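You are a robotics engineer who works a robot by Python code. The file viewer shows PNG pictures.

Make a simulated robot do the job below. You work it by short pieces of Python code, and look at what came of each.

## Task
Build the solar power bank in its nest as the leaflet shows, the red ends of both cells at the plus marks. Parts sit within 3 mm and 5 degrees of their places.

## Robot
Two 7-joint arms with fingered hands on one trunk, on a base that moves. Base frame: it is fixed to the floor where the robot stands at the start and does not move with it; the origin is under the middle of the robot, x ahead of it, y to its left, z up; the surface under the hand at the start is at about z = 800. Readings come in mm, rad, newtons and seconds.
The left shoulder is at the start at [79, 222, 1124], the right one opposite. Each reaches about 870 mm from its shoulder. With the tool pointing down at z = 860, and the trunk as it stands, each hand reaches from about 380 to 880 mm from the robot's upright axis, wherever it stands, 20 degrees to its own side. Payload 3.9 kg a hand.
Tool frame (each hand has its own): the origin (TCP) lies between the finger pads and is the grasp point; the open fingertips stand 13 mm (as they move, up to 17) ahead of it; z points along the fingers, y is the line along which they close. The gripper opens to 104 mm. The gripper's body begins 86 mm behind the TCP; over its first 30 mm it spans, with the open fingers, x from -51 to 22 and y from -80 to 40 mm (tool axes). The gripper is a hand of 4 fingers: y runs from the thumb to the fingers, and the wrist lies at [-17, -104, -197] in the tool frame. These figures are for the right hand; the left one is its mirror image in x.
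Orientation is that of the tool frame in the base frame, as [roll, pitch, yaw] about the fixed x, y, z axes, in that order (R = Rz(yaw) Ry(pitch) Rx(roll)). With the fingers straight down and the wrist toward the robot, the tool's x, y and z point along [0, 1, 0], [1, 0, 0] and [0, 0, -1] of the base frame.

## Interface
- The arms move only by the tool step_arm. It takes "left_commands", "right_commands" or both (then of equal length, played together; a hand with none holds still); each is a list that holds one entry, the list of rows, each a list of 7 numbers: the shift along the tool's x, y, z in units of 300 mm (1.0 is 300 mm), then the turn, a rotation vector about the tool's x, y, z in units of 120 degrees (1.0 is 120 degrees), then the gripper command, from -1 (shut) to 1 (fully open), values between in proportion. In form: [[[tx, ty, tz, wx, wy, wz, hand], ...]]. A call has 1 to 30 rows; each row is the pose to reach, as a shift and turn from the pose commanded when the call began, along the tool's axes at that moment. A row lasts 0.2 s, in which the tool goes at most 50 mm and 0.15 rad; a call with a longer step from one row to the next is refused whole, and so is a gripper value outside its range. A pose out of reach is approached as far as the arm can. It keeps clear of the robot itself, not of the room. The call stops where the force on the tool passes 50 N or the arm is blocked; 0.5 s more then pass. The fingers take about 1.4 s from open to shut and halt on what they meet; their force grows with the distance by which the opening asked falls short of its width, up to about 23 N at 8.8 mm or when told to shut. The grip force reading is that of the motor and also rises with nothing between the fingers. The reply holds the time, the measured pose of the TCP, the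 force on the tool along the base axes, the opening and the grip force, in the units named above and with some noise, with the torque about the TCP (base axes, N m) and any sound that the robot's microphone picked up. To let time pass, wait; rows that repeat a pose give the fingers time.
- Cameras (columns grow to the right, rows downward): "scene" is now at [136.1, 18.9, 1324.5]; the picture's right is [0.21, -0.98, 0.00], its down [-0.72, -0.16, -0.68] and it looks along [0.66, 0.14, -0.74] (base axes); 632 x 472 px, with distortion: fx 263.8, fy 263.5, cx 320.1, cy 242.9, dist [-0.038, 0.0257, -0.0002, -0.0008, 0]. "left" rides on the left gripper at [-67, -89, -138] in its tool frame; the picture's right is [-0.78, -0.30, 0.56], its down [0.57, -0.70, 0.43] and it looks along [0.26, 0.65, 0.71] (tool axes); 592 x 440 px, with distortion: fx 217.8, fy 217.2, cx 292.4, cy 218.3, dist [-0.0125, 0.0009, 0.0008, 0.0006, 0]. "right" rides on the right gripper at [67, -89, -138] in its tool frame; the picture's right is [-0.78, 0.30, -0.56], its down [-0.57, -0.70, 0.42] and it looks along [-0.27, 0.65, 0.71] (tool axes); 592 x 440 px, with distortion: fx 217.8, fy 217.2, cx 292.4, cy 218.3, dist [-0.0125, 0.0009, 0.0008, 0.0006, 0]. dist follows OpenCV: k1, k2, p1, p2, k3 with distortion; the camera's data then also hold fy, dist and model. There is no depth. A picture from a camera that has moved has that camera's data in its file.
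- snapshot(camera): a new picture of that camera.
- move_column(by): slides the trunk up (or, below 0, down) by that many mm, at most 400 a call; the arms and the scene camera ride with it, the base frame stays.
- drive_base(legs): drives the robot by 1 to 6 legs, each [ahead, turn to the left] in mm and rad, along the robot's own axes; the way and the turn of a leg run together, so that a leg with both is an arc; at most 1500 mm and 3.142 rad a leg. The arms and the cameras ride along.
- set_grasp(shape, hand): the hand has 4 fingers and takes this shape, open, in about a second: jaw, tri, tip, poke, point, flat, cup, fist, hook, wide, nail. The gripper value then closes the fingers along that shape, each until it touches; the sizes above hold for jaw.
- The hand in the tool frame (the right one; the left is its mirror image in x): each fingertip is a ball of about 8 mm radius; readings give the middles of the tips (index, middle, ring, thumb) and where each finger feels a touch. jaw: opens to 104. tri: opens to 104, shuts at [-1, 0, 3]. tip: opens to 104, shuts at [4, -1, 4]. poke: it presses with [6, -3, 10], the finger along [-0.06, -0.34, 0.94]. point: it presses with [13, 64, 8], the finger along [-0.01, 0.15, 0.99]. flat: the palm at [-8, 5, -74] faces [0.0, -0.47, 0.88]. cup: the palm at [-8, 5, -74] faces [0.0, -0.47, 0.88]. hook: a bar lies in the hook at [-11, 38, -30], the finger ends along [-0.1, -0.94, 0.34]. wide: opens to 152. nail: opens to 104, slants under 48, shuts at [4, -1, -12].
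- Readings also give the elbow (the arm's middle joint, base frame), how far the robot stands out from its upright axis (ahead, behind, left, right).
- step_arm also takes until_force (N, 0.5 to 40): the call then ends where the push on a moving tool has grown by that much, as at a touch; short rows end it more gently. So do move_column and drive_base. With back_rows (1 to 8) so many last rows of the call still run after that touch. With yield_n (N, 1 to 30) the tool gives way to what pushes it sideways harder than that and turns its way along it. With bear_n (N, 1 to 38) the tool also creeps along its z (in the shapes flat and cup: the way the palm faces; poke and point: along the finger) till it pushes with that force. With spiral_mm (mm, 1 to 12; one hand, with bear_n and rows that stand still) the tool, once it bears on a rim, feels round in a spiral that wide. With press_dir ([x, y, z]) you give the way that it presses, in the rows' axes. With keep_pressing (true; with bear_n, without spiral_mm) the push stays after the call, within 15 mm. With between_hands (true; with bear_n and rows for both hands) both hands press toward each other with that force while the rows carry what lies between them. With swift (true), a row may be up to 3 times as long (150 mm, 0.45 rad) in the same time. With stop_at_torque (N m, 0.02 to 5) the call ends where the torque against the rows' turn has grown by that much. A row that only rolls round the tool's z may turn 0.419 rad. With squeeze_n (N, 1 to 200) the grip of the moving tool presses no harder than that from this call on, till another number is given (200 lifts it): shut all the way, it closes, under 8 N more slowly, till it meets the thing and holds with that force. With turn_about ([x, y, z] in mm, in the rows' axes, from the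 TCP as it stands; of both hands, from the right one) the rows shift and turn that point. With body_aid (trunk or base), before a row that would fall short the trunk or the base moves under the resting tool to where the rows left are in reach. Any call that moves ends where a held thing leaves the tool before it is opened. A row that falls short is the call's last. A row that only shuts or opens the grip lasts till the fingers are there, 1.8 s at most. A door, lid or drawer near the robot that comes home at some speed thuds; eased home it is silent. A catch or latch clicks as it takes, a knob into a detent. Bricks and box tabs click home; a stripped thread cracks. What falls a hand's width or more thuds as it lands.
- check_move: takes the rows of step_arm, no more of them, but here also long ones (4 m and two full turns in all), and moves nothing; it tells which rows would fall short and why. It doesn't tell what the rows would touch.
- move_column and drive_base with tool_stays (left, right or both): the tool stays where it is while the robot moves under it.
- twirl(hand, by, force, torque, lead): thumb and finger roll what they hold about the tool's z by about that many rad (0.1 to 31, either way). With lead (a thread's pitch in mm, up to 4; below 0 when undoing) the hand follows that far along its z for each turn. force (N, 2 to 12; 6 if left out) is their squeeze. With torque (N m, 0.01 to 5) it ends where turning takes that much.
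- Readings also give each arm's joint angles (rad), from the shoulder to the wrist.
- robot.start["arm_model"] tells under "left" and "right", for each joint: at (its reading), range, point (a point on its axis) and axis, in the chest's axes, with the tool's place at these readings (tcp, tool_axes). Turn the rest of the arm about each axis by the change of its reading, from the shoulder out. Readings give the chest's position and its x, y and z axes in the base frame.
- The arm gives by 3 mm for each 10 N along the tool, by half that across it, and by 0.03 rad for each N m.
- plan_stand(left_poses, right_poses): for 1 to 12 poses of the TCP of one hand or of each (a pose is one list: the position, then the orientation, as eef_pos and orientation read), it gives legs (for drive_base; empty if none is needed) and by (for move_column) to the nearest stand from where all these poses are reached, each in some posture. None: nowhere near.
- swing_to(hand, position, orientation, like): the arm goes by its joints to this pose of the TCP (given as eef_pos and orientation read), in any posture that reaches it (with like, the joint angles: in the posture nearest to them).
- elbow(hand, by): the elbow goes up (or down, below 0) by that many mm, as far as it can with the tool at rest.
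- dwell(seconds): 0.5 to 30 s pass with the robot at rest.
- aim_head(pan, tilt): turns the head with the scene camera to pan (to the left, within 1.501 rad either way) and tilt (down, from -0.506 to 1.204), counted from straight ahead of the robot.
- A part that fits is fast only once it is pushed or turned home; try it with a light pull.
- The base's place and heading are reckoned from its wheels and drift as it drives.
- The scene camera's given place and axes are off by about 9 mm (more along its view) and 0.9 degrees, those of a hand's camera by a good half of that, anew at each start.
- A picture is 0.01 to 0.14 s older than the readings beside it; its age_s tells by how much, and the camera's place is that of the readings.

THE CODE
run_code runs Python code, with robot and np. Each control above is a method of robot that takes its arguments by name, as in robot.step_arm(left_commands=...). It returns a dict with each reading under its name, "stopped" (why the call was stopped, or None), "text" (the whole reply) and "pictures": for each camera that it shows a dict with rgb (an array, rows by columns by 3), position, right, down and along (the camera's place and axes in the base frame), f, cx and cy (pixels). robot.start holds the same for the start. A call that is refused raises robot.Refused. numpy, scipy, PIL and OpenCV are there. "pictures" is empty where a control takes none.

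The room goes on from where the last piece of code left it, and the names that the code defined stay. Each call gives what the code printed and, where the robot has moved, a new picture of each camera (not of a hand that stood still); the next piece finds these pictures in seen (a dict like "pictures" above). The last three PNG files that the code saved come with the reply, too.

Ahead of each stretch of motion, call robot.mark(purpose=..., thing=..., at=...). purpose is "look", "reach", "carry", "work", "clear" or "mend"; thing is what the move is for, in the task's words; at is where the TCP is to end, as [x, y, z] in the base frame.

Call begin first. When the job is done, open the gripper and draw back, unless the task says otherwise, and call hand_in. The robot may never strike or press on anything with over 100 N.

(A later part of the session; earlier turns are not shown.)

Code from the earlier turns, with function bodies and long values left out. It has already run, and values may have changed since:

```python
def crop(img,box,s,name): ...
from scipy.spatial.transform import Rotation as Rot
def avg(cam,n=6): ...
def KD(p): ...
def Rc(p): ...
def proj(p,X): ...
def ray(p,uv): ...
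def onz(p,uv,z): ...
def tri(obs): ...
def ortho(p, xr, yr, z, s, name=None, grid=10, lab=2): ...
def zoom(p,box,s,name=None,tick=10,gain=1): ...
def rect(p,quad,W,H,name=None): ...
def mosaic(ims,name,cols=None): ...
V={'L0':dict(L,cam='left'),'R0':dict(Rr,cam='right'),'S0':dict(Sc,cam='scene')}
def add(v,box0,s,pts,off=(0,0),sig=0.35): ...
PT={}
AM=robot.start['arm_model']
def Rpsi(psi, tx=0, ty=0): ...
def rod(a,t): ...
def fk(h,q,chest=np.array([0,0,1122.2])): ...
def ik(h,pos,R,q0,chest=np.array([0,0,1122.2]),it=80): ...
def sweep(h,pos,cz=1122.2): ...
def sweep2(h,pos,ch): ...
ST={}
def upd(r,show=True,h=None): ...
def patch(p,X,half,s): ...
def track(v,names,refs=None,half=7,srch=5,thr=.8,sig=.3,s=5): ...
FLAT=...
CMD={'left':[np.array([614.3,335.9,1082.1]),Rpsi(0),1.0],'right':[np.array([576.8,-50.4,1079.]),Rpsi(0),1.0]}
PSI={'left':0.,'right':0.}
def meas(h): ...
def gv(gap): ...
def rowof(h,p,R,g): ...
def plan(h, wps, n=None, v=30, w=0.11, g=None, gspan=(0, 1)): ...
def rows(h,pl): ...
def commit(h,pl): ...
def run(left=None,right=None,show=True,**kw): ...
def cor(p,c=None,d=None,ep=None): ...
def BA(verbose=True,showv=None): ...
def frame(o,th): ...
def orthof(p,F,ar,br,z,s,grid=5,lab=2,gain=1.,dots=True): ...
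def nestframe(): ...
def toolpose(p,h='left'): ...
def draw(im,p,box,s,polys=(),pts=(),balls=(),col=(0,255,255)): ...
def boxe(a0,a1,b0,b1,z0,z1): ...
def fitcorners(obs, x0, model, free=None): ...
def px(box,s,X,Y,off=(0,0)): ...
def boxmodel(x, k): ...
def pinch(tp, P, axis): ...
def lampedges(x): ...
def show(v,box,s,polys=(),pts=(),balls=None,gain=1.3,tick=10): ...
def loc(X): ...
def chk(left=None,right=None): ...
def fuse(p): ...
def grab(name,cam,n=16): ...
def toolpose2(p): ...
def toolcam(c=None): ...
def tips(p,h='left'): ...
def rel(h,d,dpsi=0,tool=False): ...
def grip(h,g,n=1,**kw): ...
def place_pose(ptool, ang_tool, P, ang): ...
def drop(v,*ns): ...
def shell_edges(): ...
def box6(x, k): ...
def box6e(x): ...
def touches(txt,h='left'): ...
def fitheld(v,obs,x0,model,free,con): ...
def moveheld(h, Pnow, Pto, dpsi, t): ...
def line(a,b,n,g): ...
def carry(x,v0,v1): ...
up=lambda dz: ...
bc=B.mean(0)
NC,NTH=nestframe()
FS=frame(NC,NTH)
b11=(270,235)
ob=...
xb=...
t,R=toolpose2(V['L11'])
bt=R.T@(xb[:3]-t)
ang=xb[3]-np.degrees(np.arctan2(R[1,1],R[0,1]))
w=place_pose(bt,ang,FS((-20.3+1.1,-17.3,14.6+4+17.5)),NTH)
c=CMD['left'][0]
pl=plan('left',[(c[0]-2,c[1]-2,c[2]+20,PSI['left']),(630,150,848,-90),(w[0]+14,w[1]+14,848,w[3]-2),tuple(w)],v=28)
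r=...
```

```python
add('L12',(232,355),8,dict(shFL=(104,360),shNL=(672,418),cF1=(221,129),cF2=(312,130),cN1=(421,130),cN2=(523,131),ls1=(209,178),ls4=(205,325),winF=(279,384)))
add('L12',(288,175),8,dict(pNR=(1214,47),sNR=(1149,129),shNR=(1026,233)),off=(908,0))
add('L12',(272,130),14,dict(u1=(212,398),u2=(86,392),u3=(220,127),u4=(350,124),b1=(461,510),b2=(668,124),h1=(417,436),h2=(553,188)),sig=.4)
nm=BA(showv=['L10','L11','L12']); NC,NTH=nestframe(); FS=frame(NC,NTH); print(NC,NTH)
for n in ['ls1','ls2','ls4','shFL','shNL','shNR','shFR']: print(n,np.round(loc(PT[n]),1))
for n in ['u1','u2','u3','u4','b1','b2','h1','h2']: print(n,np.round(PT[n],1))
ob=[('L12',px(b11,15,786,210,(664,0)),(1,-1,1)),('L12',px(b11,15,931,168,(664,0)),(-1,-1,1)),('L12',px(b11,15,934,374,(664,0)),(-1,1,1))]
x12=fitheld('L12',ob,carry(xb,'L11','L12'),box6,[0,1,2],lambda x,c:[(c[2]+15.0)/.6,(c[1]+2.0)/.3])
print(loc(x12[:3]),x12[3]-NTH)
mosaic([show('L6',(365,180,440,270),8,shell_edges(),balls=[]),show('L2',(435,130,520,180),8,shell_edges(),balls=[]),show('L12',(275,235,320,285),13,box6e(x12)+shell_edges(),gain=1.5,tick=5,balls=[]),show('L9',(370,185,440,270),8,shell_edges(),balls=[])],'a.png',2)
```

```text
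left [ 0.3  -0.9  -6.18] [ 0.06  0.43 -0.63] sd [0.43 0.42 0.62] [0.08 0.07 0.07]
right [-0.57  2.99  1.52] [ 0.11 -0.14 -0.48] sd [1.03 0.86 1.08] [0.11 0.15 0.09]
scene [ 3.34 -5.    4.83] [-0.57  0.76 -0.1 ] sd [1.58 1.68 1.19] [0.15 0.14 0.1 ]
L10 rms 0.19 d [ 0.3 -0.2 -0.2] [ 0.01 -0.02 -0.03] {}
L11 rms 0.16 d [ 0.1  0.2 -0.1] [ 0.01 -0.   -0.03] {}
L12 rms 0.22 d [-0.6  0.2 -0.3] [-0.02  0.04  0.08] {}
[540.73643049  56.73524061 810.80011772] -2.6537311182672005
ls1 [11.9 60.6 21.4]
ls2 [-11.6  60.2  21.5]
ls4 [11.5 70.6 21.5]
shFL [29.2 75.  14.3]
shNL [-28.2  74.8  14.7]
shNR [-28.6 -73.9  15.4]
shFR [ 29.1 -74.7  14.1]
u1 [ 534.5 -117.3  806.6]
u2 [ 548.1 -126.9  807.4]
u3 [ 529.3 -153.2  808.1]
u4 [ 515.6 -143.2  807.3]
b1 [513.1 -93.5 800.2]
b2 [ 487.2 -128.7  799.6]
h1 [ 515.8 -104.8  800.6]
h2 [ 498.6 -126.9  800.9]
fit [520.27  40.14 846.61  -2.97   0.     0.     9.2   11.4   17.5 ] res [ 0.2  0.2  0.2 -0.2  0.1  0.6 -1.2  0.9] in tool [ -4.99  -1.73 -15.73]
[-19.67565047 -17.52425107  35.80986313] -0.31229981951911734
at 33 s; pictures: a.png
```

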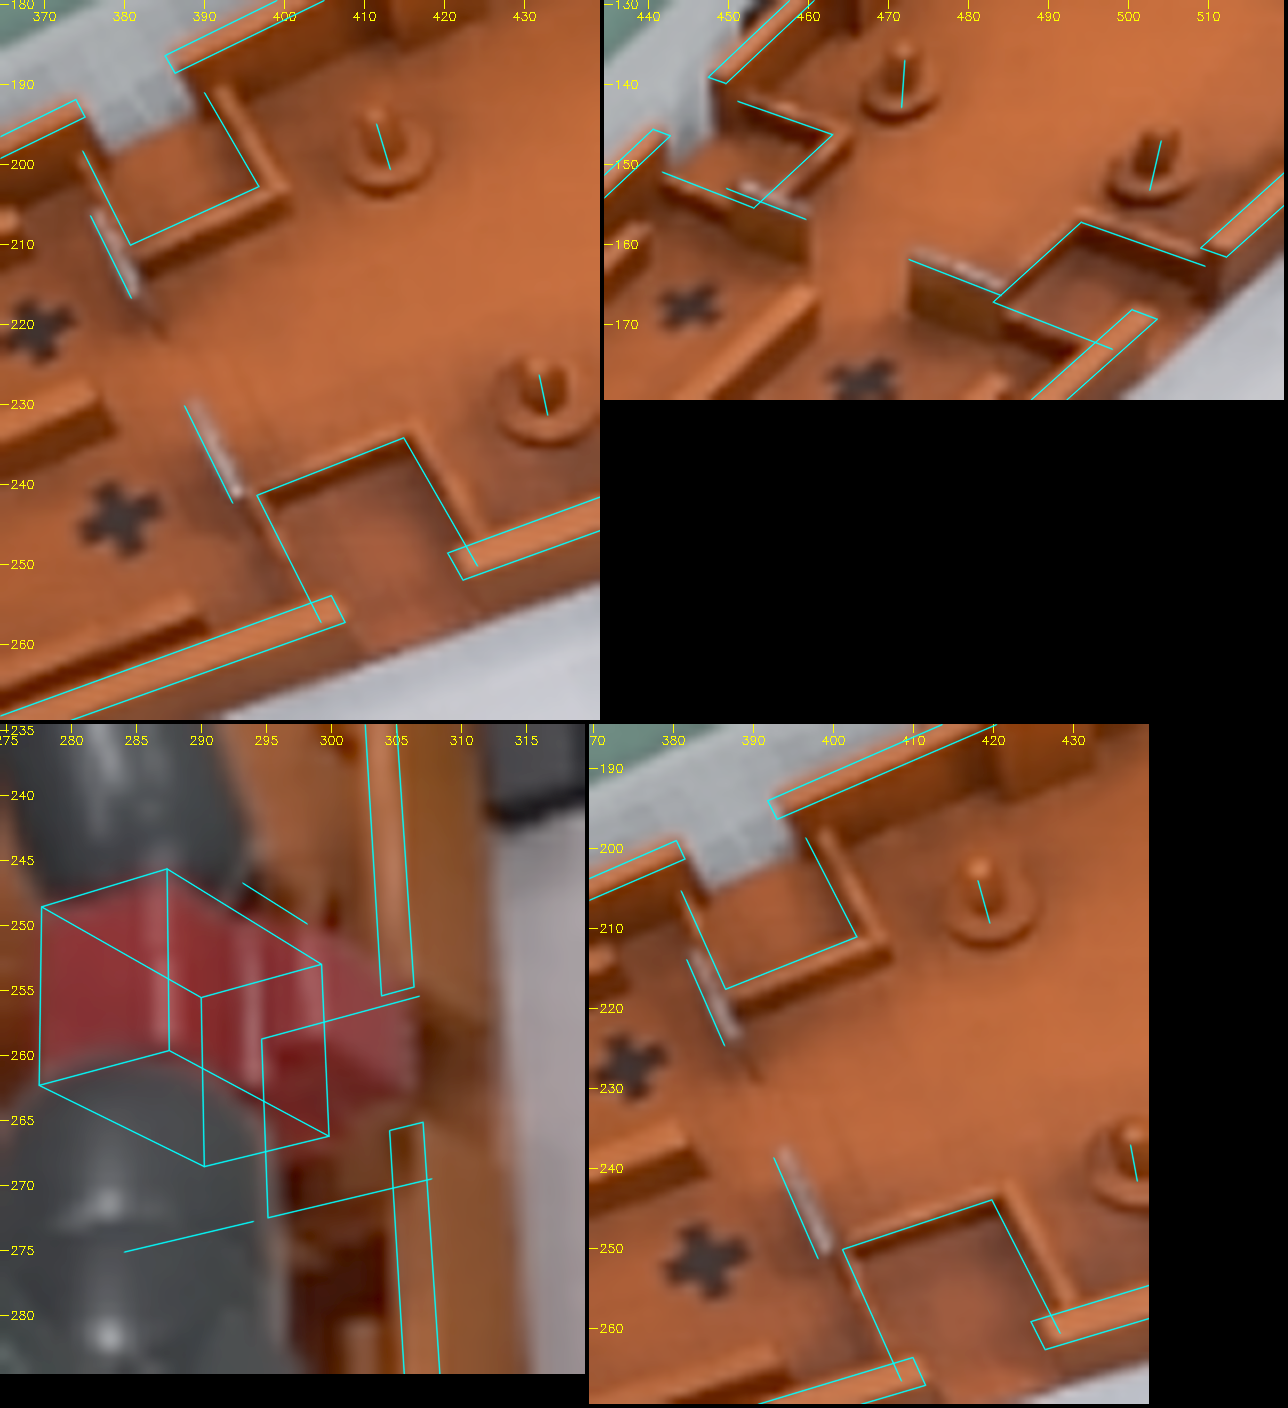

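```python
t,R=toolpose2(V['L12']); Pn=box6(x12,(0,0,0)); g=CMD['left'][2]
W_=[moveheld('left',Pn,FS(P),0.3,t) for P in [(-18.6,-17.5,17.3),(-18.6,-17.5,15.5),(-18.6,-17.5,13.2),(-18.8,-17.5,11.3),(-19.0,-17.5,10.3),(-19.0,-17.5,9),(-19.0,-17.5,7.7),(-19.0,-17.5,6.4),(-19.0,-17.5,5.3)]]
robot.mark(purpose='carry',thing='red button',at=list(W_[-1][:3]))
r=run([(np.array(a),g) for a in W_],until_force=1.6)
p=grab('L13','left'); track('L13',FLAT[:12]+['shFL','shNL','shNR','cF1','cN2'],refs=['L12'],srch=3)
nm=BA(False); NC,NTH=nestframe(); FS=frame(NC,NTH)
x13=carry(x12,'L12','L13'); print(loc(x13[:3]),loc(box6(x13,(0,0,0))),x13[3]-NTH)
mosaic([show('L13',(270,235,315,285),15,box6e(x13)+shell_edges(),gain=1.5,tick=5,balls=[]),show('L13',(270,235,315,285),15,gain=1.9,balls=[],tick=5)],'a.png')
```

```text
left t 34.6 pos [526.7, 41.1, 826.5] psi -73.8 z [-0.004  0.003 -1.   ] F [0.3, -0.6, 0.2] T [0.02, 0.03, 0.01] gap 8.0 gf 7.0 stop stopped in row 4 (left hand): the force on the tool changed by as much as was asked; the commanded pose now lies on the row's line, as far along as the tool got
   | left_touch: [[-5.4, 4.0, -9.9], -, -, [-3.3, -7.9, -10.4]] | left joints allow a turn about the tool's z of: [3.491, -1.571] | stopped in row 4 (left hand): the force on the tool changed by as much as was asked; the commanded pose now lies on the row's line, as far along as the tool got
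   meas-cmd left [0. 0. 0.] [ 0.15  0.22 -0.02] tips [-8.2, 9.1, -11.7] [-1.7, -14.3, -14.0] q [0.78, 1.159, -1.087, 2.37, 1.143, -0.867, 0.066]
L13 pNR 0.99 (0.4 0.6); sNR 0.97 (-0.3 -0.2); minF 0.92 (0.2 -0.1); shFL 1.00 (0.2 -0.4); shNL 1.00 (0.2 0.3); shNR 1.00 (0.2 -0.2); cF1 0.99 (0.5 -0.1); cN2 0.98 (0.2 0.0)
[-18.15276001 -16.99693458  31.60823639] [-18.15276001 -16.99693458  14.10823639] 0.16917928374887348
at 35 s; pictures: scene, left, a.png
```

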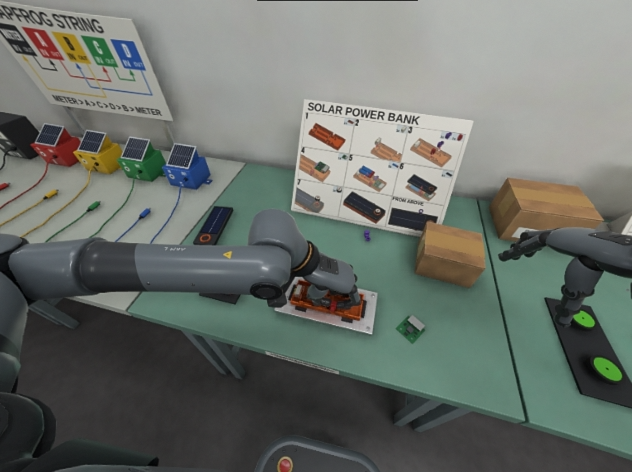

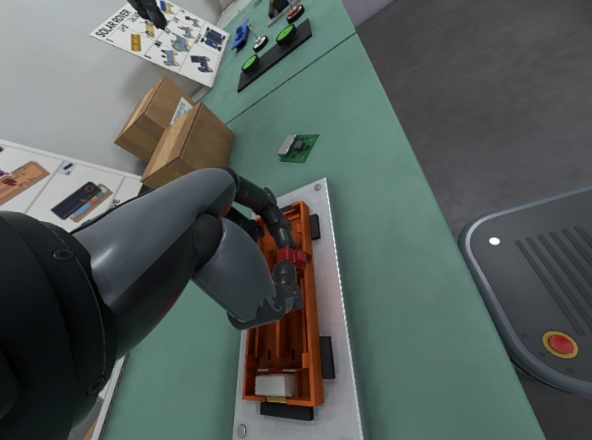

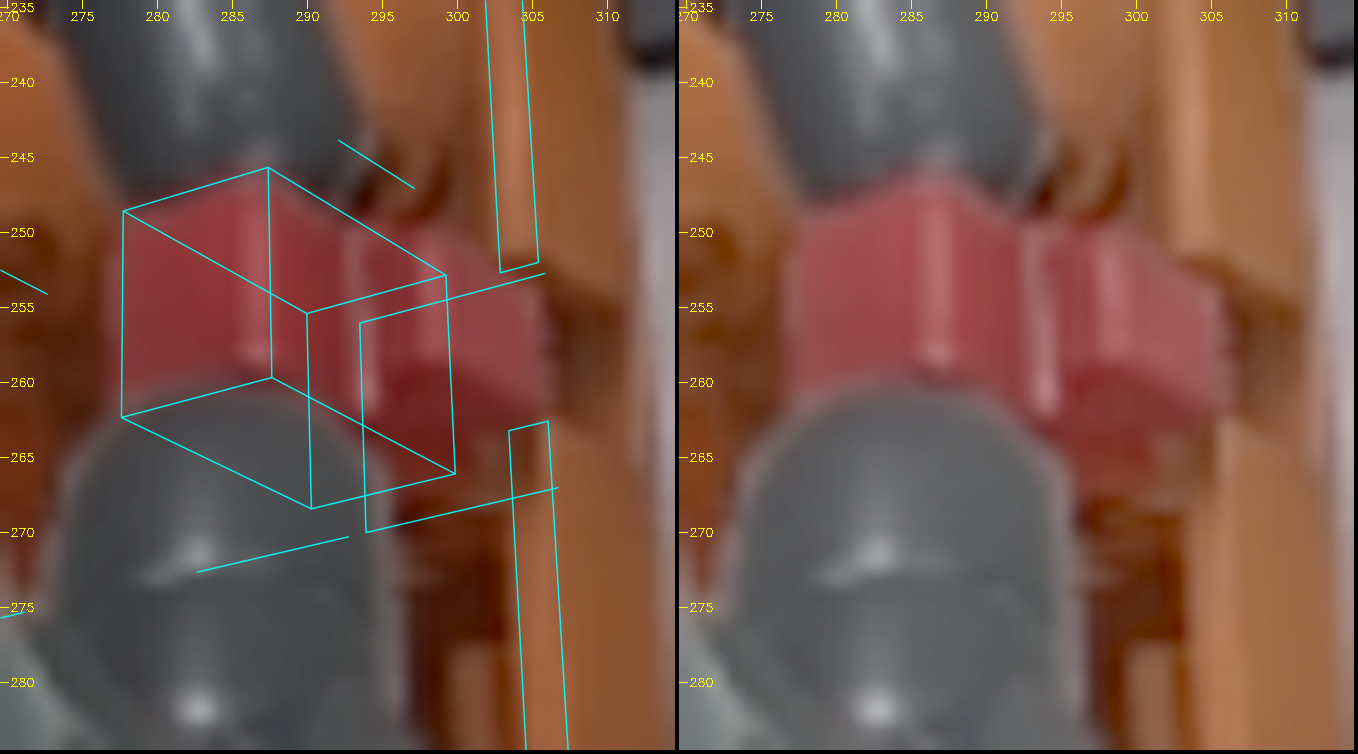

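```python
t,R=toolpose2(V['L13']); Pn=box6(x13,(0,0,0)); g=CMD['left'][2]
CMD['left'][0]=t.copy()
W_=[moveheld('left',Pn,FS(P),0,t) for P in [(-18.5,-17.8,14.6),(-18.5,-17.8,14.2),(-18.6,-17.8,12.8),(-18.8,-17.8,11.3),(-19.0,-17.8,10.3),(-19.0,-17.8,9),(-19.0,-17.8,7.7),(-19.0,-17.8,6.4),(-19.0,-17.8,5.3)]]
r=run([(np.array(a),g) for a in W_],until_force=1.6)
p=grab('L14','left'); track('L14',FLAT[:12]+['shFL','shNL','shNR','cF1','cN2'],refs=['L12','L13'],srch=3)
nm=BA(False); NC,NTH=nestframe(); FS=frame(NC,NTH)
x14=carry(x12,'L12','L14'); print(loc(x14[:3]),loc(box6(x14,(0,0,0))),x14[3]-NTH)
mosaic([show('L14',(270,235,315,285),15,box6e(x14)+shell_edges(),gain=1.5,tick=5,balls=[]),show('L14',(270,235,315,285),15,gain=1.9,balls=[],tick=5)],'a.png')
```

```text
left t 37.0 pos [526.3, 38.3, 820.9] psi -73.8 z [-0.004  0.003 -1.   ] F [0.0, 0.8, 1.2] T [0.03, 0.01, 0.02] gap 8.0 gf 7.0 stop stopped in row 9 (left hand): the force on the tool changed by as much as was asked; the commanded pose now lies on the row's line, as far along as the tool got
   | left_touch: [[-5.6, 4.1, -8.4], -, -, [-2.4, -7.9, -10.1]] | left joints allow a turn about the tool's z of: [3.491, -1.745] | stopped in row 9 (left hand): the force on the tool changed by as much as was asked; the commanded pose now lies on the row's line, as far along as the tool got
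   meas-cmd left [0. 0. 0.] [ 0.15  0.22 -0.02] tips [-8.2, 9.1, -11.7] [-1.7, -14.3, -14.0] q [0.768, 1.147, -1.1, 2.363, 1.121, -0.862, 0.068]
L14 pNR 0.99 (0.5 -0.5); sNR 0.99 (0.2 -1.1); minF 0.95 (0.7 0.1); shFL 0.99 (0.4 -0.2); shNL 0.98 (0.4 0.2); shNR 0.99 (-0.2 -0.3); cF1 0.99 (1.1 0.1); cN2 0.98 (0.5 0.2)
[-18.75054586 -18.84021237  24.79246995] [-18.75054586 -18.84021237   7.29246995] 0.18186495321533647
at 37 s; pictures: scene, left, a.png
```

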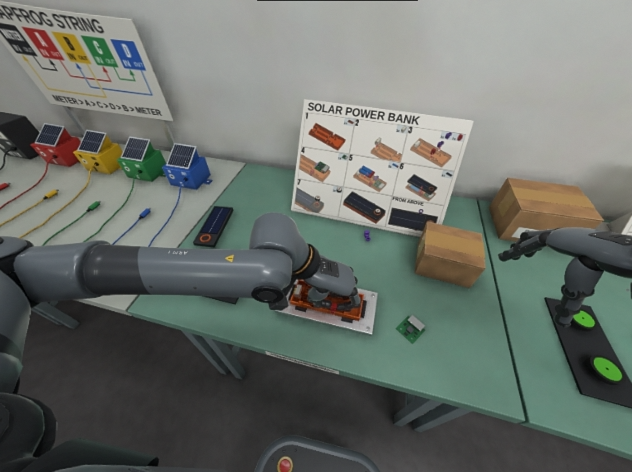

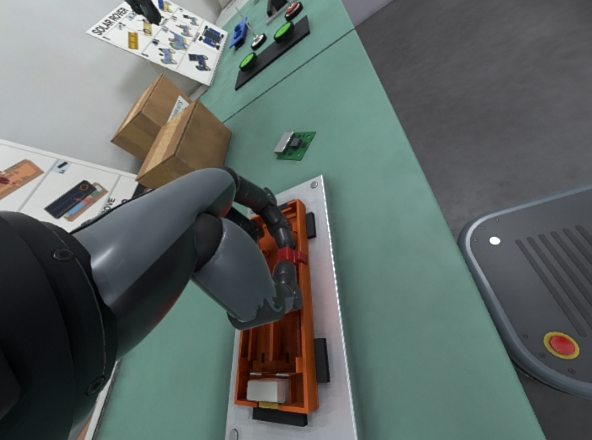

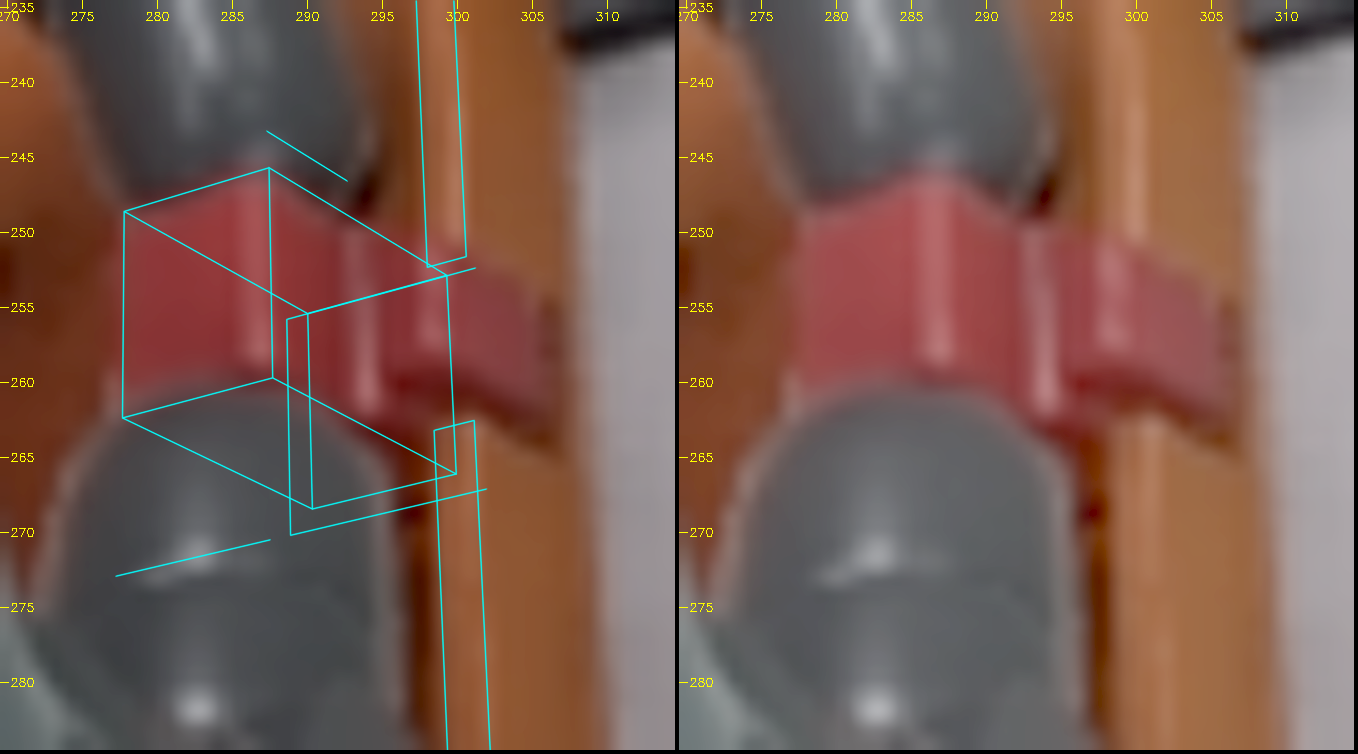

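```python
robot.mark(purpose='clear',thing='red button',at=list(CMD['left'][0]+[0,0,17]))
g=gv(20); c=np.array(rel('left',[0,0.5,0]))
up=lambda dz:(c+[0,0,dz,0,0,0],g)
r=run([up(0),up(.3),up(.8),up(4),up(10),up(15),up(17)])
p=grab('L15','left'); track('L15',FLAT[:12]+['shFL','shNL','shNR','cF1','cN2'],refs=['L12','L13'],srch=3)
nm=BA(False); NC,NTH=nestframe(); FS=frame(NC,NTH)
xs=list(FS((-19,-17.5,21.3)))+[NTH,0,0,9.2,11.4,17.5]
mosaic([show('L15',(280,235,325,285),15,box6e(xs),gain=1.5,tick=5,balls=[]),show('L15',(280,235,325,285),15,gain=1.9,balls=[],tick=5)],'a.png')
mosaic([zoom(V['L6'],(338,58,375,92),16,tick=5,gain=1.4),zoom(V['L8'],(343,48,380,82),16,tick=5,gain=1.4),zoom(V['L2'],(336,78,373,108),16,tick=5,gain=1.4),zoom(V['L1'],(484,122,521,152),16,tick=5,gain=1.4)],'b.png',2)
```

```text
left t 39.5 pos [525.6, 39.2, 835.8] psi -73.8 z [-0.001  0.001 -1.   ] F [0.3, -0.3, -0.3] T [0.02, 0.01, 0.0] gap 20.5 gf 0.0 stop None
   | left joints allow a turn about the tool's z of: [3.491, -1.571]
   meas-cmd left [-0.7  0.4 -2.1] [ 0.07  0.08 -0.02] tips [-8.8, 16.8, -11.7] [0.1, -18.5, -13.4] q [0.792, 1.169, -1.07, 2.386, 1.166, -0.881, 0.073]
L15 pNR 0.99 (-0.0 -0.5); sNR 0.99 (-0.4 -0.8); minF 0.97 (-0.0 -0.6); shFL 0.99 (0.4 -0.9); shNL 0.98 (0.4 -0.6); shNR 0.99 (-0.4 -0.6); cF1 0.99 (-0.3 -0.8); cN2 0.98 (0.2 -0.5)
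at 39 s; pictures: scene, left, a.png, b.png
```

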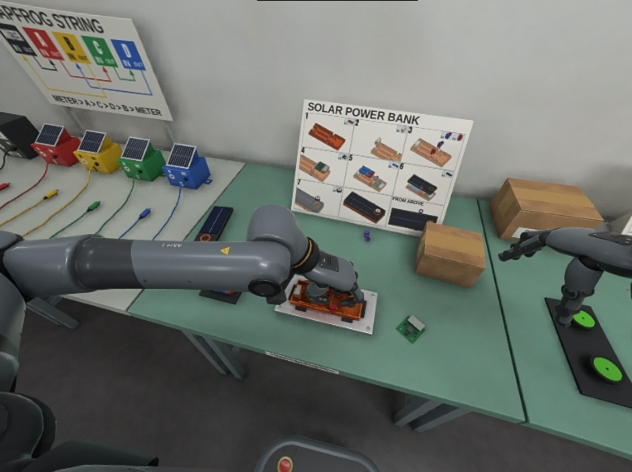

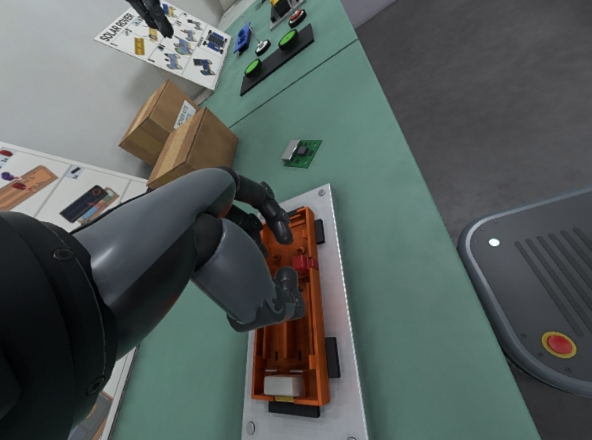

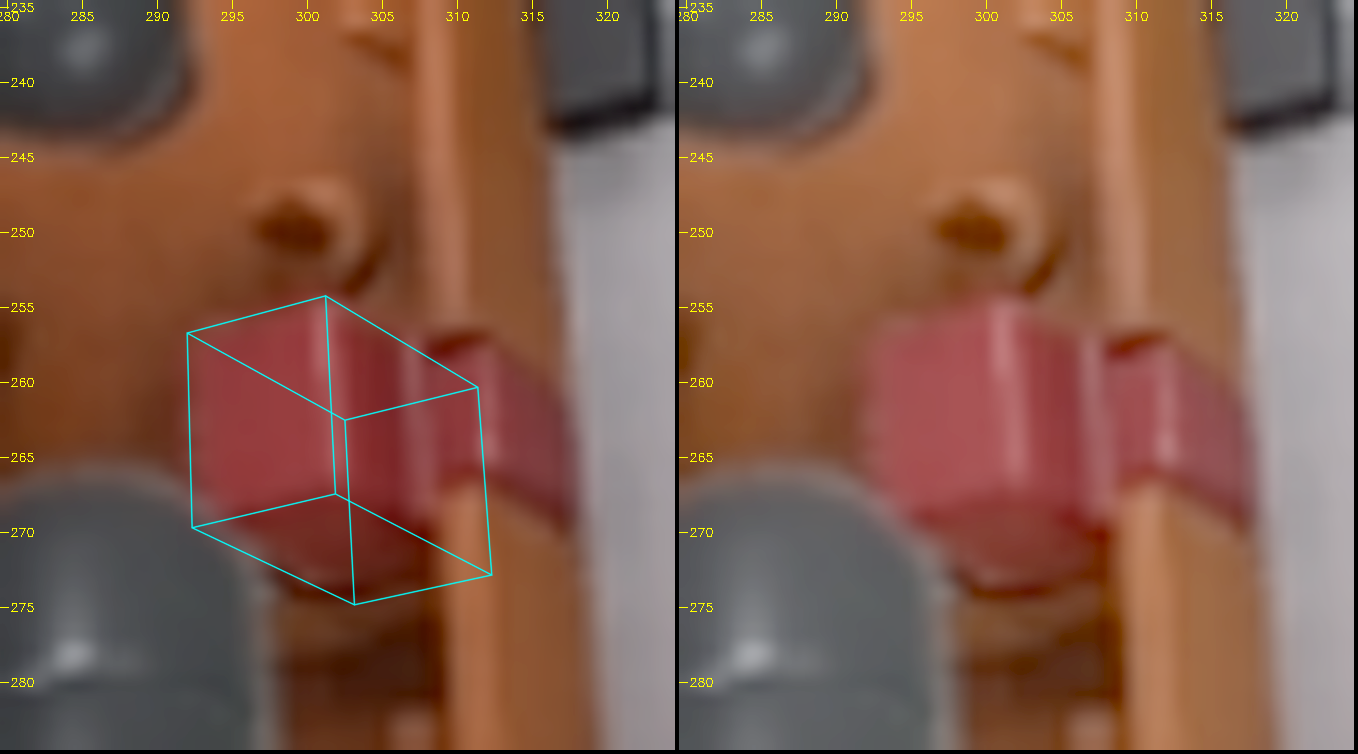

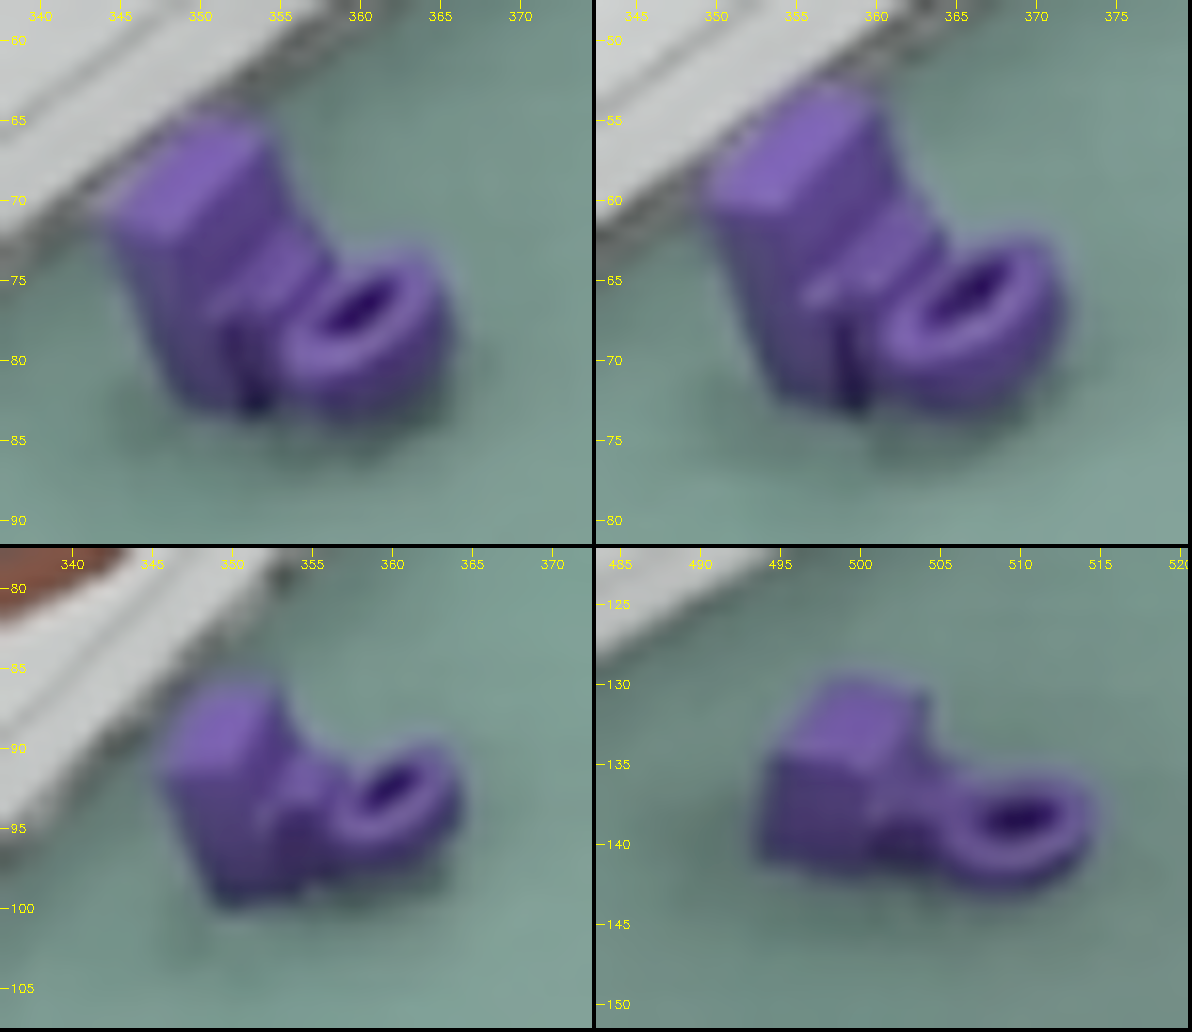

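```python
add('L6',(338,58),16,dict(eye=(190,178),eyer=(358,310)),sig=.4)
add('L8',(343,48),16,dict(eye=(793,150),eyer=(962,292)),off=(596,0),sig=.4)
add('L2',(336,78),16,dict(eye=(222,729),eyer=(394,788)),off=(0,548),sig=.4)
add('L1',(484,122),16,dict(eye=(851,722),eyer=(1020,818)),off=(596,548),sig=.4)
nm=BA(False); NC,NTH=nestframe(); FS=frame(NC,NTH)
e=PT['eye']; d=PT['eyer']-e; print(e,PT['eyer'],np.degrees(np.arctan2(d[1],d[0])),np.linalg.norm(d[:2]))
for a,b in [((372.5,193),(290.5,210.5)),((295,64),(303.5,100))]:
    print(tri([(cor(V['L1']),a),(cor(V['S2']),b)]))
print('leaflet bottom',[np.round(onz(cor(V['L6']),uv,800.5),0) for uv in [(231,153),(345,71.5),(400,25)]])
ch=np.array(ST['chest position']); print(ch)
rd=np.degrees(np.arctan2(d[1],d[0]))
TP11=[[-8.2,9.3,-11.7],[-1.2,-14.0,-13.8]]
we=pinch(TP11,(e[0],e[1],817.4-2.4),rd+90); print(we)
c=CMD['left'][0]
w=we+[0,0,20,0]
pl=plan('left',[(c[0]+25,c[1]-4,c[2]+14,-72),(w[0]-25,w[1]+6,848,w[3]-2),tuple(w)],v=35); print(len(pl))
wp=place_pose([-4.8,-1.8,-15.5],108.5,FS((19.6,-17.5,36)),NTH-180+0); print(wp)
wp=place_pose([-4.8,-1.8,-15.5],71.5,FS((19.6,-17.5,36)),NTH-180); print(wp)
q=np.array(ST['left_joint angles'])
for k in np.linspace(0,1,12):
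    P=we[:3]*(1-k)+wp[:3]*k; ps=we[3]*(1-k)+wp[3]*k
    q,e1,e2=ik('left',P,Rpsi(ps),q,ch); print(round(ps),np.round(q,2),round(e1,1),round(e2,1))
```

```text
[767.59151424  -9.02794135 817.20683461] [751.29626622 -13.90960366 808.33987957] -163.32305528906832 17.010753506164598
(array([821.87111863, 219.94768685, 802.5053057 ]), [array([0. , 0.5]), array([ 0.2, -0.3])])
(array([ 961.9973706 ,  206.8325907 , 1065.38036018]), [array([-0., -0.]), array([-0.,  0.])])
leaflet bottom [array([821., 220., 800.]), array([801.,  -8., 800.]), array([812., -95., 800.])]
[ 109.3   -0.5 1121.3]
[772.80894261  -8.40268851 802.25       -56.60125366]
10
[ 555.77722792   41.75876349  831.38455298 -291.11175025]
[ 554.49731235   38.76785498  831.38455298 -254.11175025]
-57 [ 1.09  0.59 -1.12  1.37  1.27 -0.86 -0.07] 0.0 0.0
-75 [ 1.11  0.59 -1.07  1.32  1.54 -0.96 -0.52] 0.0 0.0
-93 [ 1.13  0.56 -1.03  1.24  1.71 -1.13 -0.9 ] 0.0 0.0
-110 [ 1.16  0.51 -1.01  1.15  1.81 -1.33 -1.21] 0.0 0.0
-128 [ 1.2   0.45 -1.02  1.07  1.86 -1.52 -1.48] 0.1 0.0
-146 [ 1.23  0.41 -1.04  1.04  1.87 -1.68 -1.71] 0.0 0.0
-164 [ 1.25  0.38 -1.08  1.07  1.86 -1.82 -1.92] 0.1 0.0
-182 [ 1.27  0.38 -1.13  1.16  1.83 -1.92 -2.11] 0.1 0.0
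-200 [ 1.31  0.41 -1.24  1.3   1.83 -1.97 -2.3 ] 0.0 0.0
-218 [ 1.37  0.45 -1.36  1.46  1.83 -1.97 -2.48] 0.0 0.0
-236 [ 1.42  0.49 -1.44  1.65  1.76 -1.97 -2.65] 0.0 0.0
-254 [ 1.44  0.54 -1.49  1.84  1.65 -1.97 -2.82] 0.0 0.0
at 39 s; pictures: none, as the robot has not moved
```

```python
FW=frame((0,0,0),0)
mosaic([orthof(V['L6'],FW,(740,850),(-60,240),801,4,grid=10),orthof(V['L1'],FW,(740,850),(-60,240),801,4,grid=10)],'a.png',1)
def tl(al): return (al*-0.29,al*0.957)
def pinch2(tp,P,axis,al=0):
    i,t_=np.array(tp[0]),np.array(tp[-1]); d=i-t_; psi=axis-np.degrees(np.arctan2(d[0],d[1]))
    return np.concatenate([np.asarray(P,float)-Rpsi(psi,*tl(al))@((i+t_)/2),[psi],tl(al)])
for al in [0,6,10]:
  for dz in [0,60]:
    we=pinch2(TP11,(e[0],e[1],815),rd+90,al); wp=pinch2(TP11,FS((19.6,-17.5,33.5)),NTH-270,al)
    q=np.array(ST['left_joint angles']); er=[]
    for k in np.linspace(0,1,16):
        P=we*(1-k)+wp*k
        q,e1,e2=ik('left',P[:3],Rpsi(*P[3:]),q,ch+[0,0,dz],it=150); er.append(round(e1+e2*5,1))
    Rm=Rpsi(*we[3:]); pts=we[:3]+np.array([[44,38,-42],[46,36,-60],[48,30,-86]])@Rm.T
    print(al,dz,max(er),er[0],er[-1],np.round(q,2),'clear',np.round(811+(pts[:,2]-802)*.532-pts[:,0],0))
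```

```text
0 0 0.2 0.0 0.0 [ 1.45  0.54 -1.5   1.86  1.64 -1.96 -2.84] clear [ 3. 12. 27.]
0 60 0.2 0.1 0.0 [ 1.29  0.48 -1.51  1.77  1.46 -1.96 -2.87] clear [ 3. 12. 27.]
6 0 0.2 0.2 0.0 [ 1.48  0.52 -1.52  1.78  1.74 -1.96 -2.93] clear [ 9. 20. 38.]
6 60 0.2 0.0 0.0 [ 1.32  0.46 -1.52  1.7   1.56 -1.96 -2.95] clear [ 9. 20. 38.]
10 0 7.6 0.1 7.6 [ 1.5   0.51 -1.53  1.74  1.79 -1.97 -2.96] clear [14. 26. 45.]
10 60 14.0 0.0 14.0 [ 1.33  0.45 -1.52  1.68  1.62 -1.97 -2.96] clear [14. 26. 45.]
at 39 s; pictures: a.png
```

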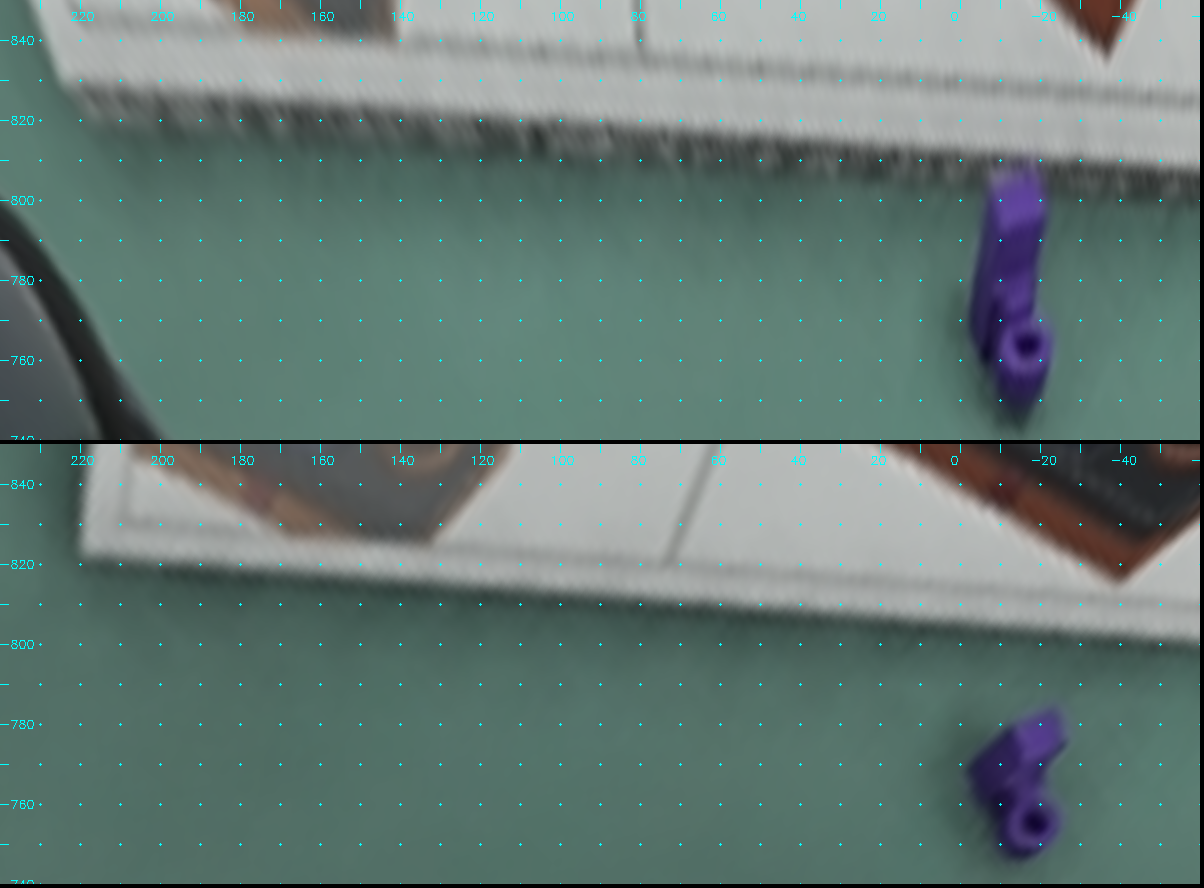

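```python
grab('R3','right',20); grab('S3','scene',8)
t,R=toolpose2(V['L15']); T=tips(V['L15'])
print(proj(cor(V['R3']),T))
bR=(0,0,150,150); bS=(295,240,375,325)
mosaic([draw(zoom(V['R3'],bR,7,gain=1.8),V['R3'],bR,7,balls=[(x,8) for x in T])],'a.png')
mosaic([draw(zoom(V['S3'],bS,13,gain=1.8),V['S3'],bS,13,balls=[(x,8) for x in T],pts=t+np.array([[44,38,-42],[11,42,-45],[35,42,-45]])@R.T)],'b.png')
print(ST['left_fingertips'])
```

```text
[[ 60.05078997 105.18654506]
 [ 53.39882297  59.69857873]
 [ 68.54733522  47.27661966]
 [ 38.24775528  78.98742667]]
[[-8.8, 16.8, -11.7], [9.8, -4.0, -46.6], [30.1, -7.7, -54.3], [0.1, -18.5, -13.4]]
at 39 s; pictures: a.png, b.png
```

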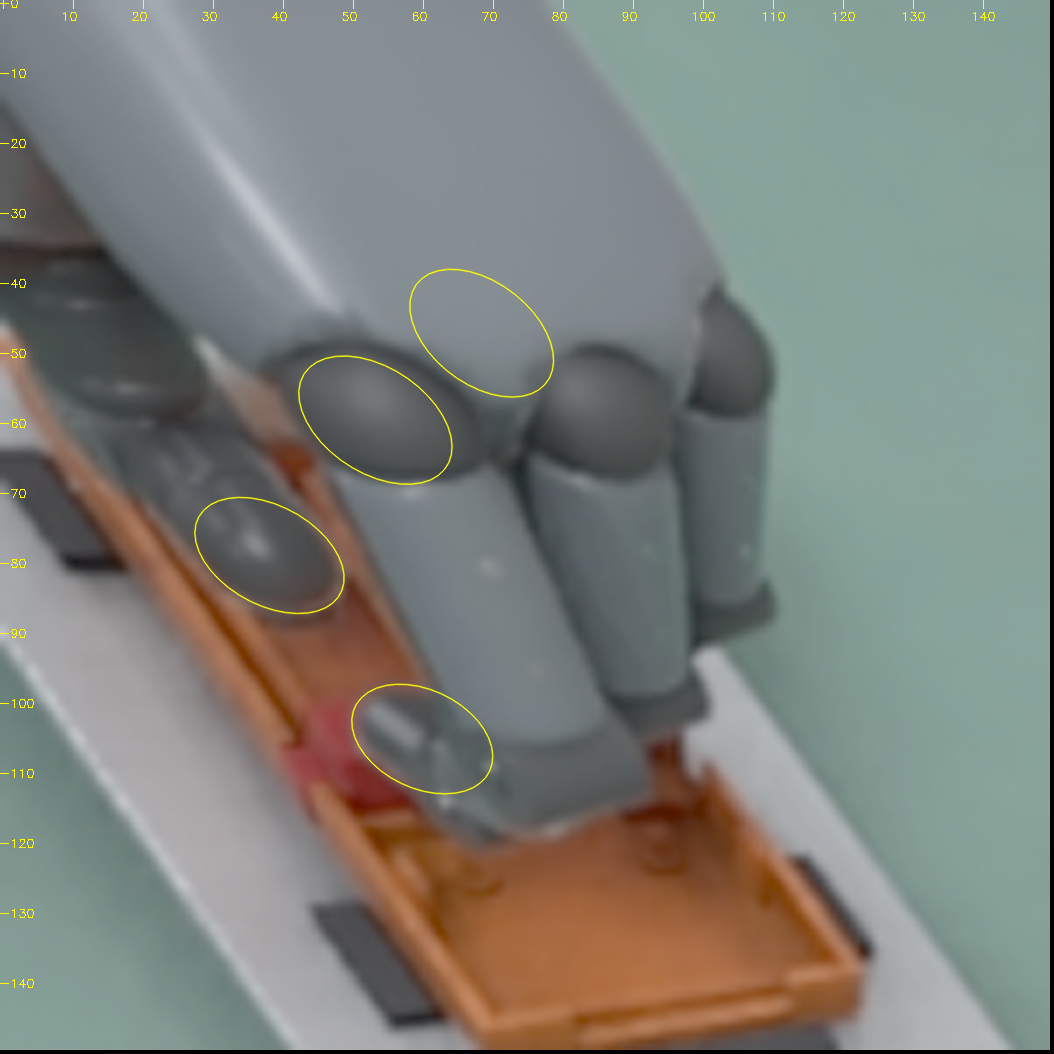

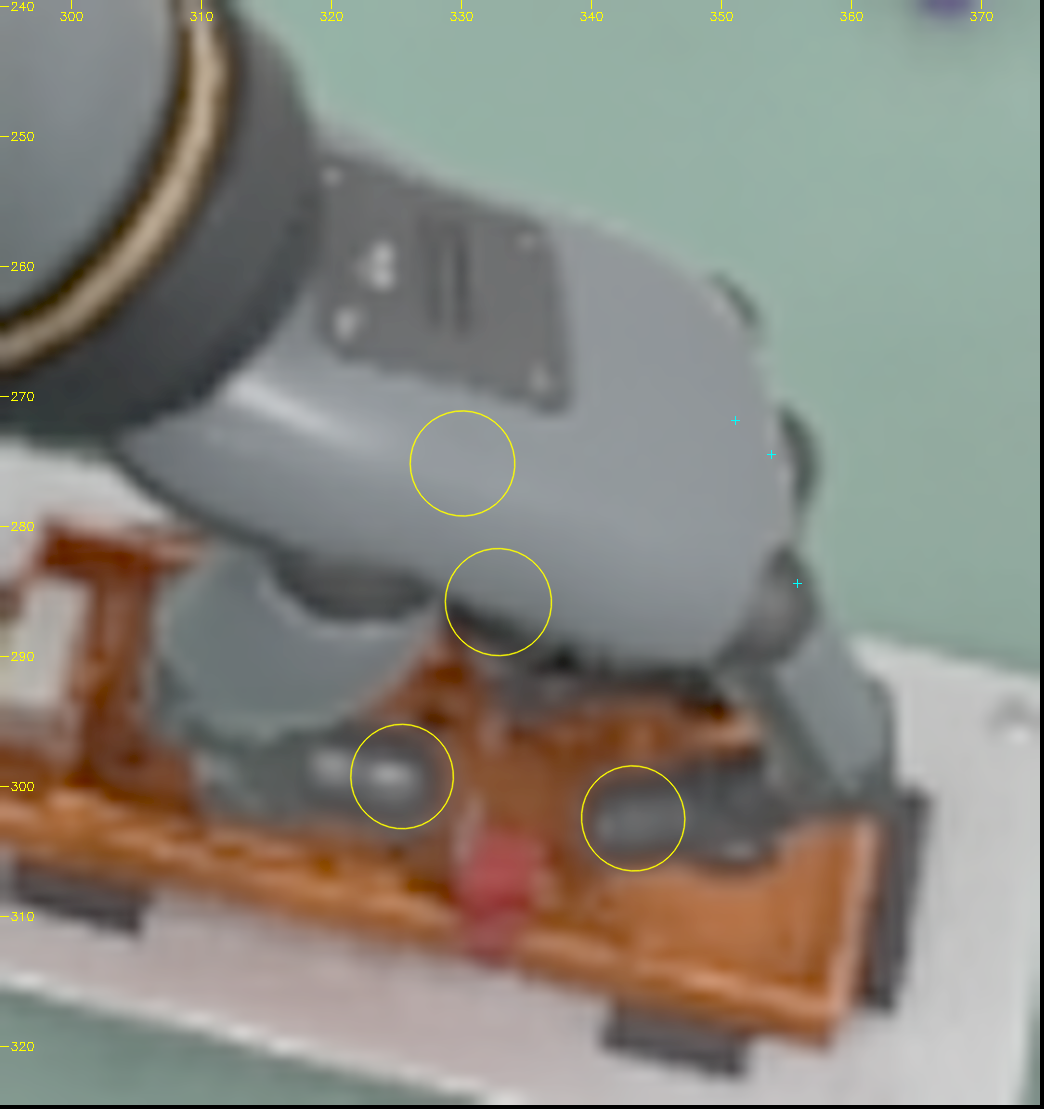

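```python
track('R3',FLAT[:12],refs=['R2'],srch=4); nm=BA(False)
q=cor(V['R3']); t,R=toolpose2(V['L15'])
for nme,uv in [('ringPIP outer',(110.4,86)),('ringPIP outer low',(109,88.5)),('midPIP outer',(101,100)),('ringMCP outer',(110,53))]:
    d=R.T@ray(q,uv); o=R.T@(q['position']-t)
    print(nme,[np.round(o+d*(y-o[1])/d[1],0).tolist() for y in (20,25,30,35,40,45)])
for nme,a,b in [('ringMCP',(103,51),(348.5,265.5)),('midMCP',(85,58),(352.5,276)),('idxMCP',(55,58),(352.5,286))]:
    X,er=tri([(q,a),(cor(V['S3']),b)]); print(nme,np.round(R.T@(X-t),0),er)
```

```text
R3 pFR 1.00 (0.0 -1.1); pNR 1.00 (-0.2 -1.3); sFR 0.97 (0.5 0.0); sNR 0.97 (0.8 -0.5)
ringPIP outer [[51.0, 20.0, -23.0], [46.0, 25.0, -28.0], [42.0, 30.0, -34.0], [37.0, 35.0, -40.0], [32.0, 40.0, -46.0], [27.0, 45.0, -52.0]]
ringPIP outer low [[49.0, 20.0, -20.0], [44.0, 25.0, -25.0], [40.0, 30.0, -31.0], [35.0, 35.0, -37.0], [30.0, 40.0, -43.0], [25.0, 45.0, -49.0]]
midPIP outer [[37.0, 20.0, -6.0], [33.0, 25.0, -12.0], [28.0, 30.0, -18.0], [23.0, 35.0, -24.0], [19.0, 40.0, -30.0], [14.0, 45.0, -36.0]]
ringMCP outer [[52.0, 20.0, -67.0], [47.0, 25.0, -72.0], [42.0, 30.0, -77.0], [38.0, 35.0, -81.0], [33.0, 40.0, -86.0], [28.0, 45.0, -91.0]]
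ringMCP [ 35.  28. -78.] [array([-0.8,  0.6]), array([ 0. , -0.5])]
midMCP [ 11.  32. -77.] [array([-1.3,  0.9]), array([ 0. , -0.8])]
idxMCP [-12.  28. -79.] [array([-0.8,  0.6]), array([ 0. , -0.5])]
at 39 s; pictures: none, as the robot has not moved
```

```python
KN=np.array([[42,31,-33],[40,30,-30],[19,41,-29],[42,20,-25],[20,32,-21],[45,35,-75],[-5,52,-38],[0,40,-15]],float)
def leafclear(w):
    P=np.array(w[:3])+KN@Rpsi(*w[3:]).T
    return (803.5+(P[:,1]+8)*0.073+(P[:,2]-804)*.532-P[:,0])*.883
rgL=np.array(AM['left']['range'])
def margin(w,ch,q0):
    # best joint margin for a pose
    pos=np.array(w[:3]); R=Rpsi(*w[3:])
    from scipy.optimize import minimize
    def eq(z):
        p,Rq,_,_=fk('left',z[:7],ch); return np.concatenate([(pos-p)/300,Rot.from_matrix(R@Rq.T).as_rotvec()])
    s=minimize(lambda z:-z[7],np.append(q0,0),method='SLSQP',constraints=[dict(type='eq',fun=eq),dict(type='ineq',fun=lambda z:np.concatenate([z[:7]-rgL[:,0]-z[7],rgL[:,1]-z[:7]-z[7]]))],options=dict(maxiter=60))
    return s.x[7],s.x[:7]
q0=[1.45,.54,-1.5,1.86,1.64,-1.96,-2.84]; mid=np.mean(TP11,0)
def posefor(P,axis,skew,tx,ty):
    psi=axis+skew; return np.concatenate([np.asarray(P,float)-Rpsi(psi,tx,ty)@mid,[psi,tx,ty]])
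for al,be in [(0,0),(6,0),(10,0),(14,0),(0,7),(6,7),(10,7),(14,7),(10,12),(6,12)]:
    tx,ty=np.array(tl(al))+be*np.array([0.957,0.29])
    we=posefor((e[0],e[1],815),rd+90,18,tx,ty); wp=posefor(FS((19.6,-17.5,33.5)),NTH-270,18,tx,ty)
    Rm=Rpsi(*we[3:]); dz=(Rm@(np.array([-5.3,3.9,-9.3])-[-3.3,-7.9,-10.5]))[2]; kn=(Rm@(np.array([-1.5,-43,-13.5])-mid))[2]
    print(al,be,'clear %.1f'%leafclear(we).min(),'idx-thumb dz %.1f'%dz,'knuckle %.1f'%kn,'margin',[round(margin(wp,ch+[0,0,h_],q0)[0],3) for h_ in(-60,0,80)])
```

```text
0 0 clear -4.4 idx-thumb dz -1.2 knuckle 0.7 margin [np.float64(0.142), np.float64(0.16), np.float64(0.143)]
6 0 clear 0.2 idx-thumb dz -1.0 knuckle -0.2 margin [np.float64(0.07), np.float64(0.081), np.float64(0.049)]
10 0 clear 3.4 idx-thumb dz -0.9 knuckle -0.8 margin [np.float64(0.024), np.float64(0.03), np.float64(-0.011)]
14 0 clear 6.5 idx-thumb dz -0.8 knuckle -1.4 margin [np.float64(-0.02), np.float64(-0.018), np.float64(-0.069)]
0 7 clear -6.3 idx-thumb dz -2.6 knuckle 5.6 margin [np.float64(0.134), np.float64(0.139), np.float64(0.114)]
6 7 clear -1.9 idx-thumb dz -2.5 knuckle 4.7 margin [np.float64(0.064), np.float64(0.061), np.float64(0.017)]
10 7 clear 1.2 idx-thumb dz -2.4 knuckle 4.1 margin [np.float64(0.02), np.float64(0.013), np.float64(-0.043)]
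14 7 clear 4.3 idx-thumb dz -2.2 knuckle 3.4 margin [np.float64(-0.022), np.float64(-0.033), np.float64(-0.1)]
10 12 clear -0.5 idx-thumb dz -3.4 knuckle 7.5 margin [np.float64(0.011), np.float64(-0.009), np.float64(-0.071)]
6 12 clear -3.5 idx-thumb dz -3.5 knuckle 8.1 margin [np.float64(0.053), np.float64(0.037), np.float64(-0.01)]
at 39 s; pictures: none, as the robot has not moved
```

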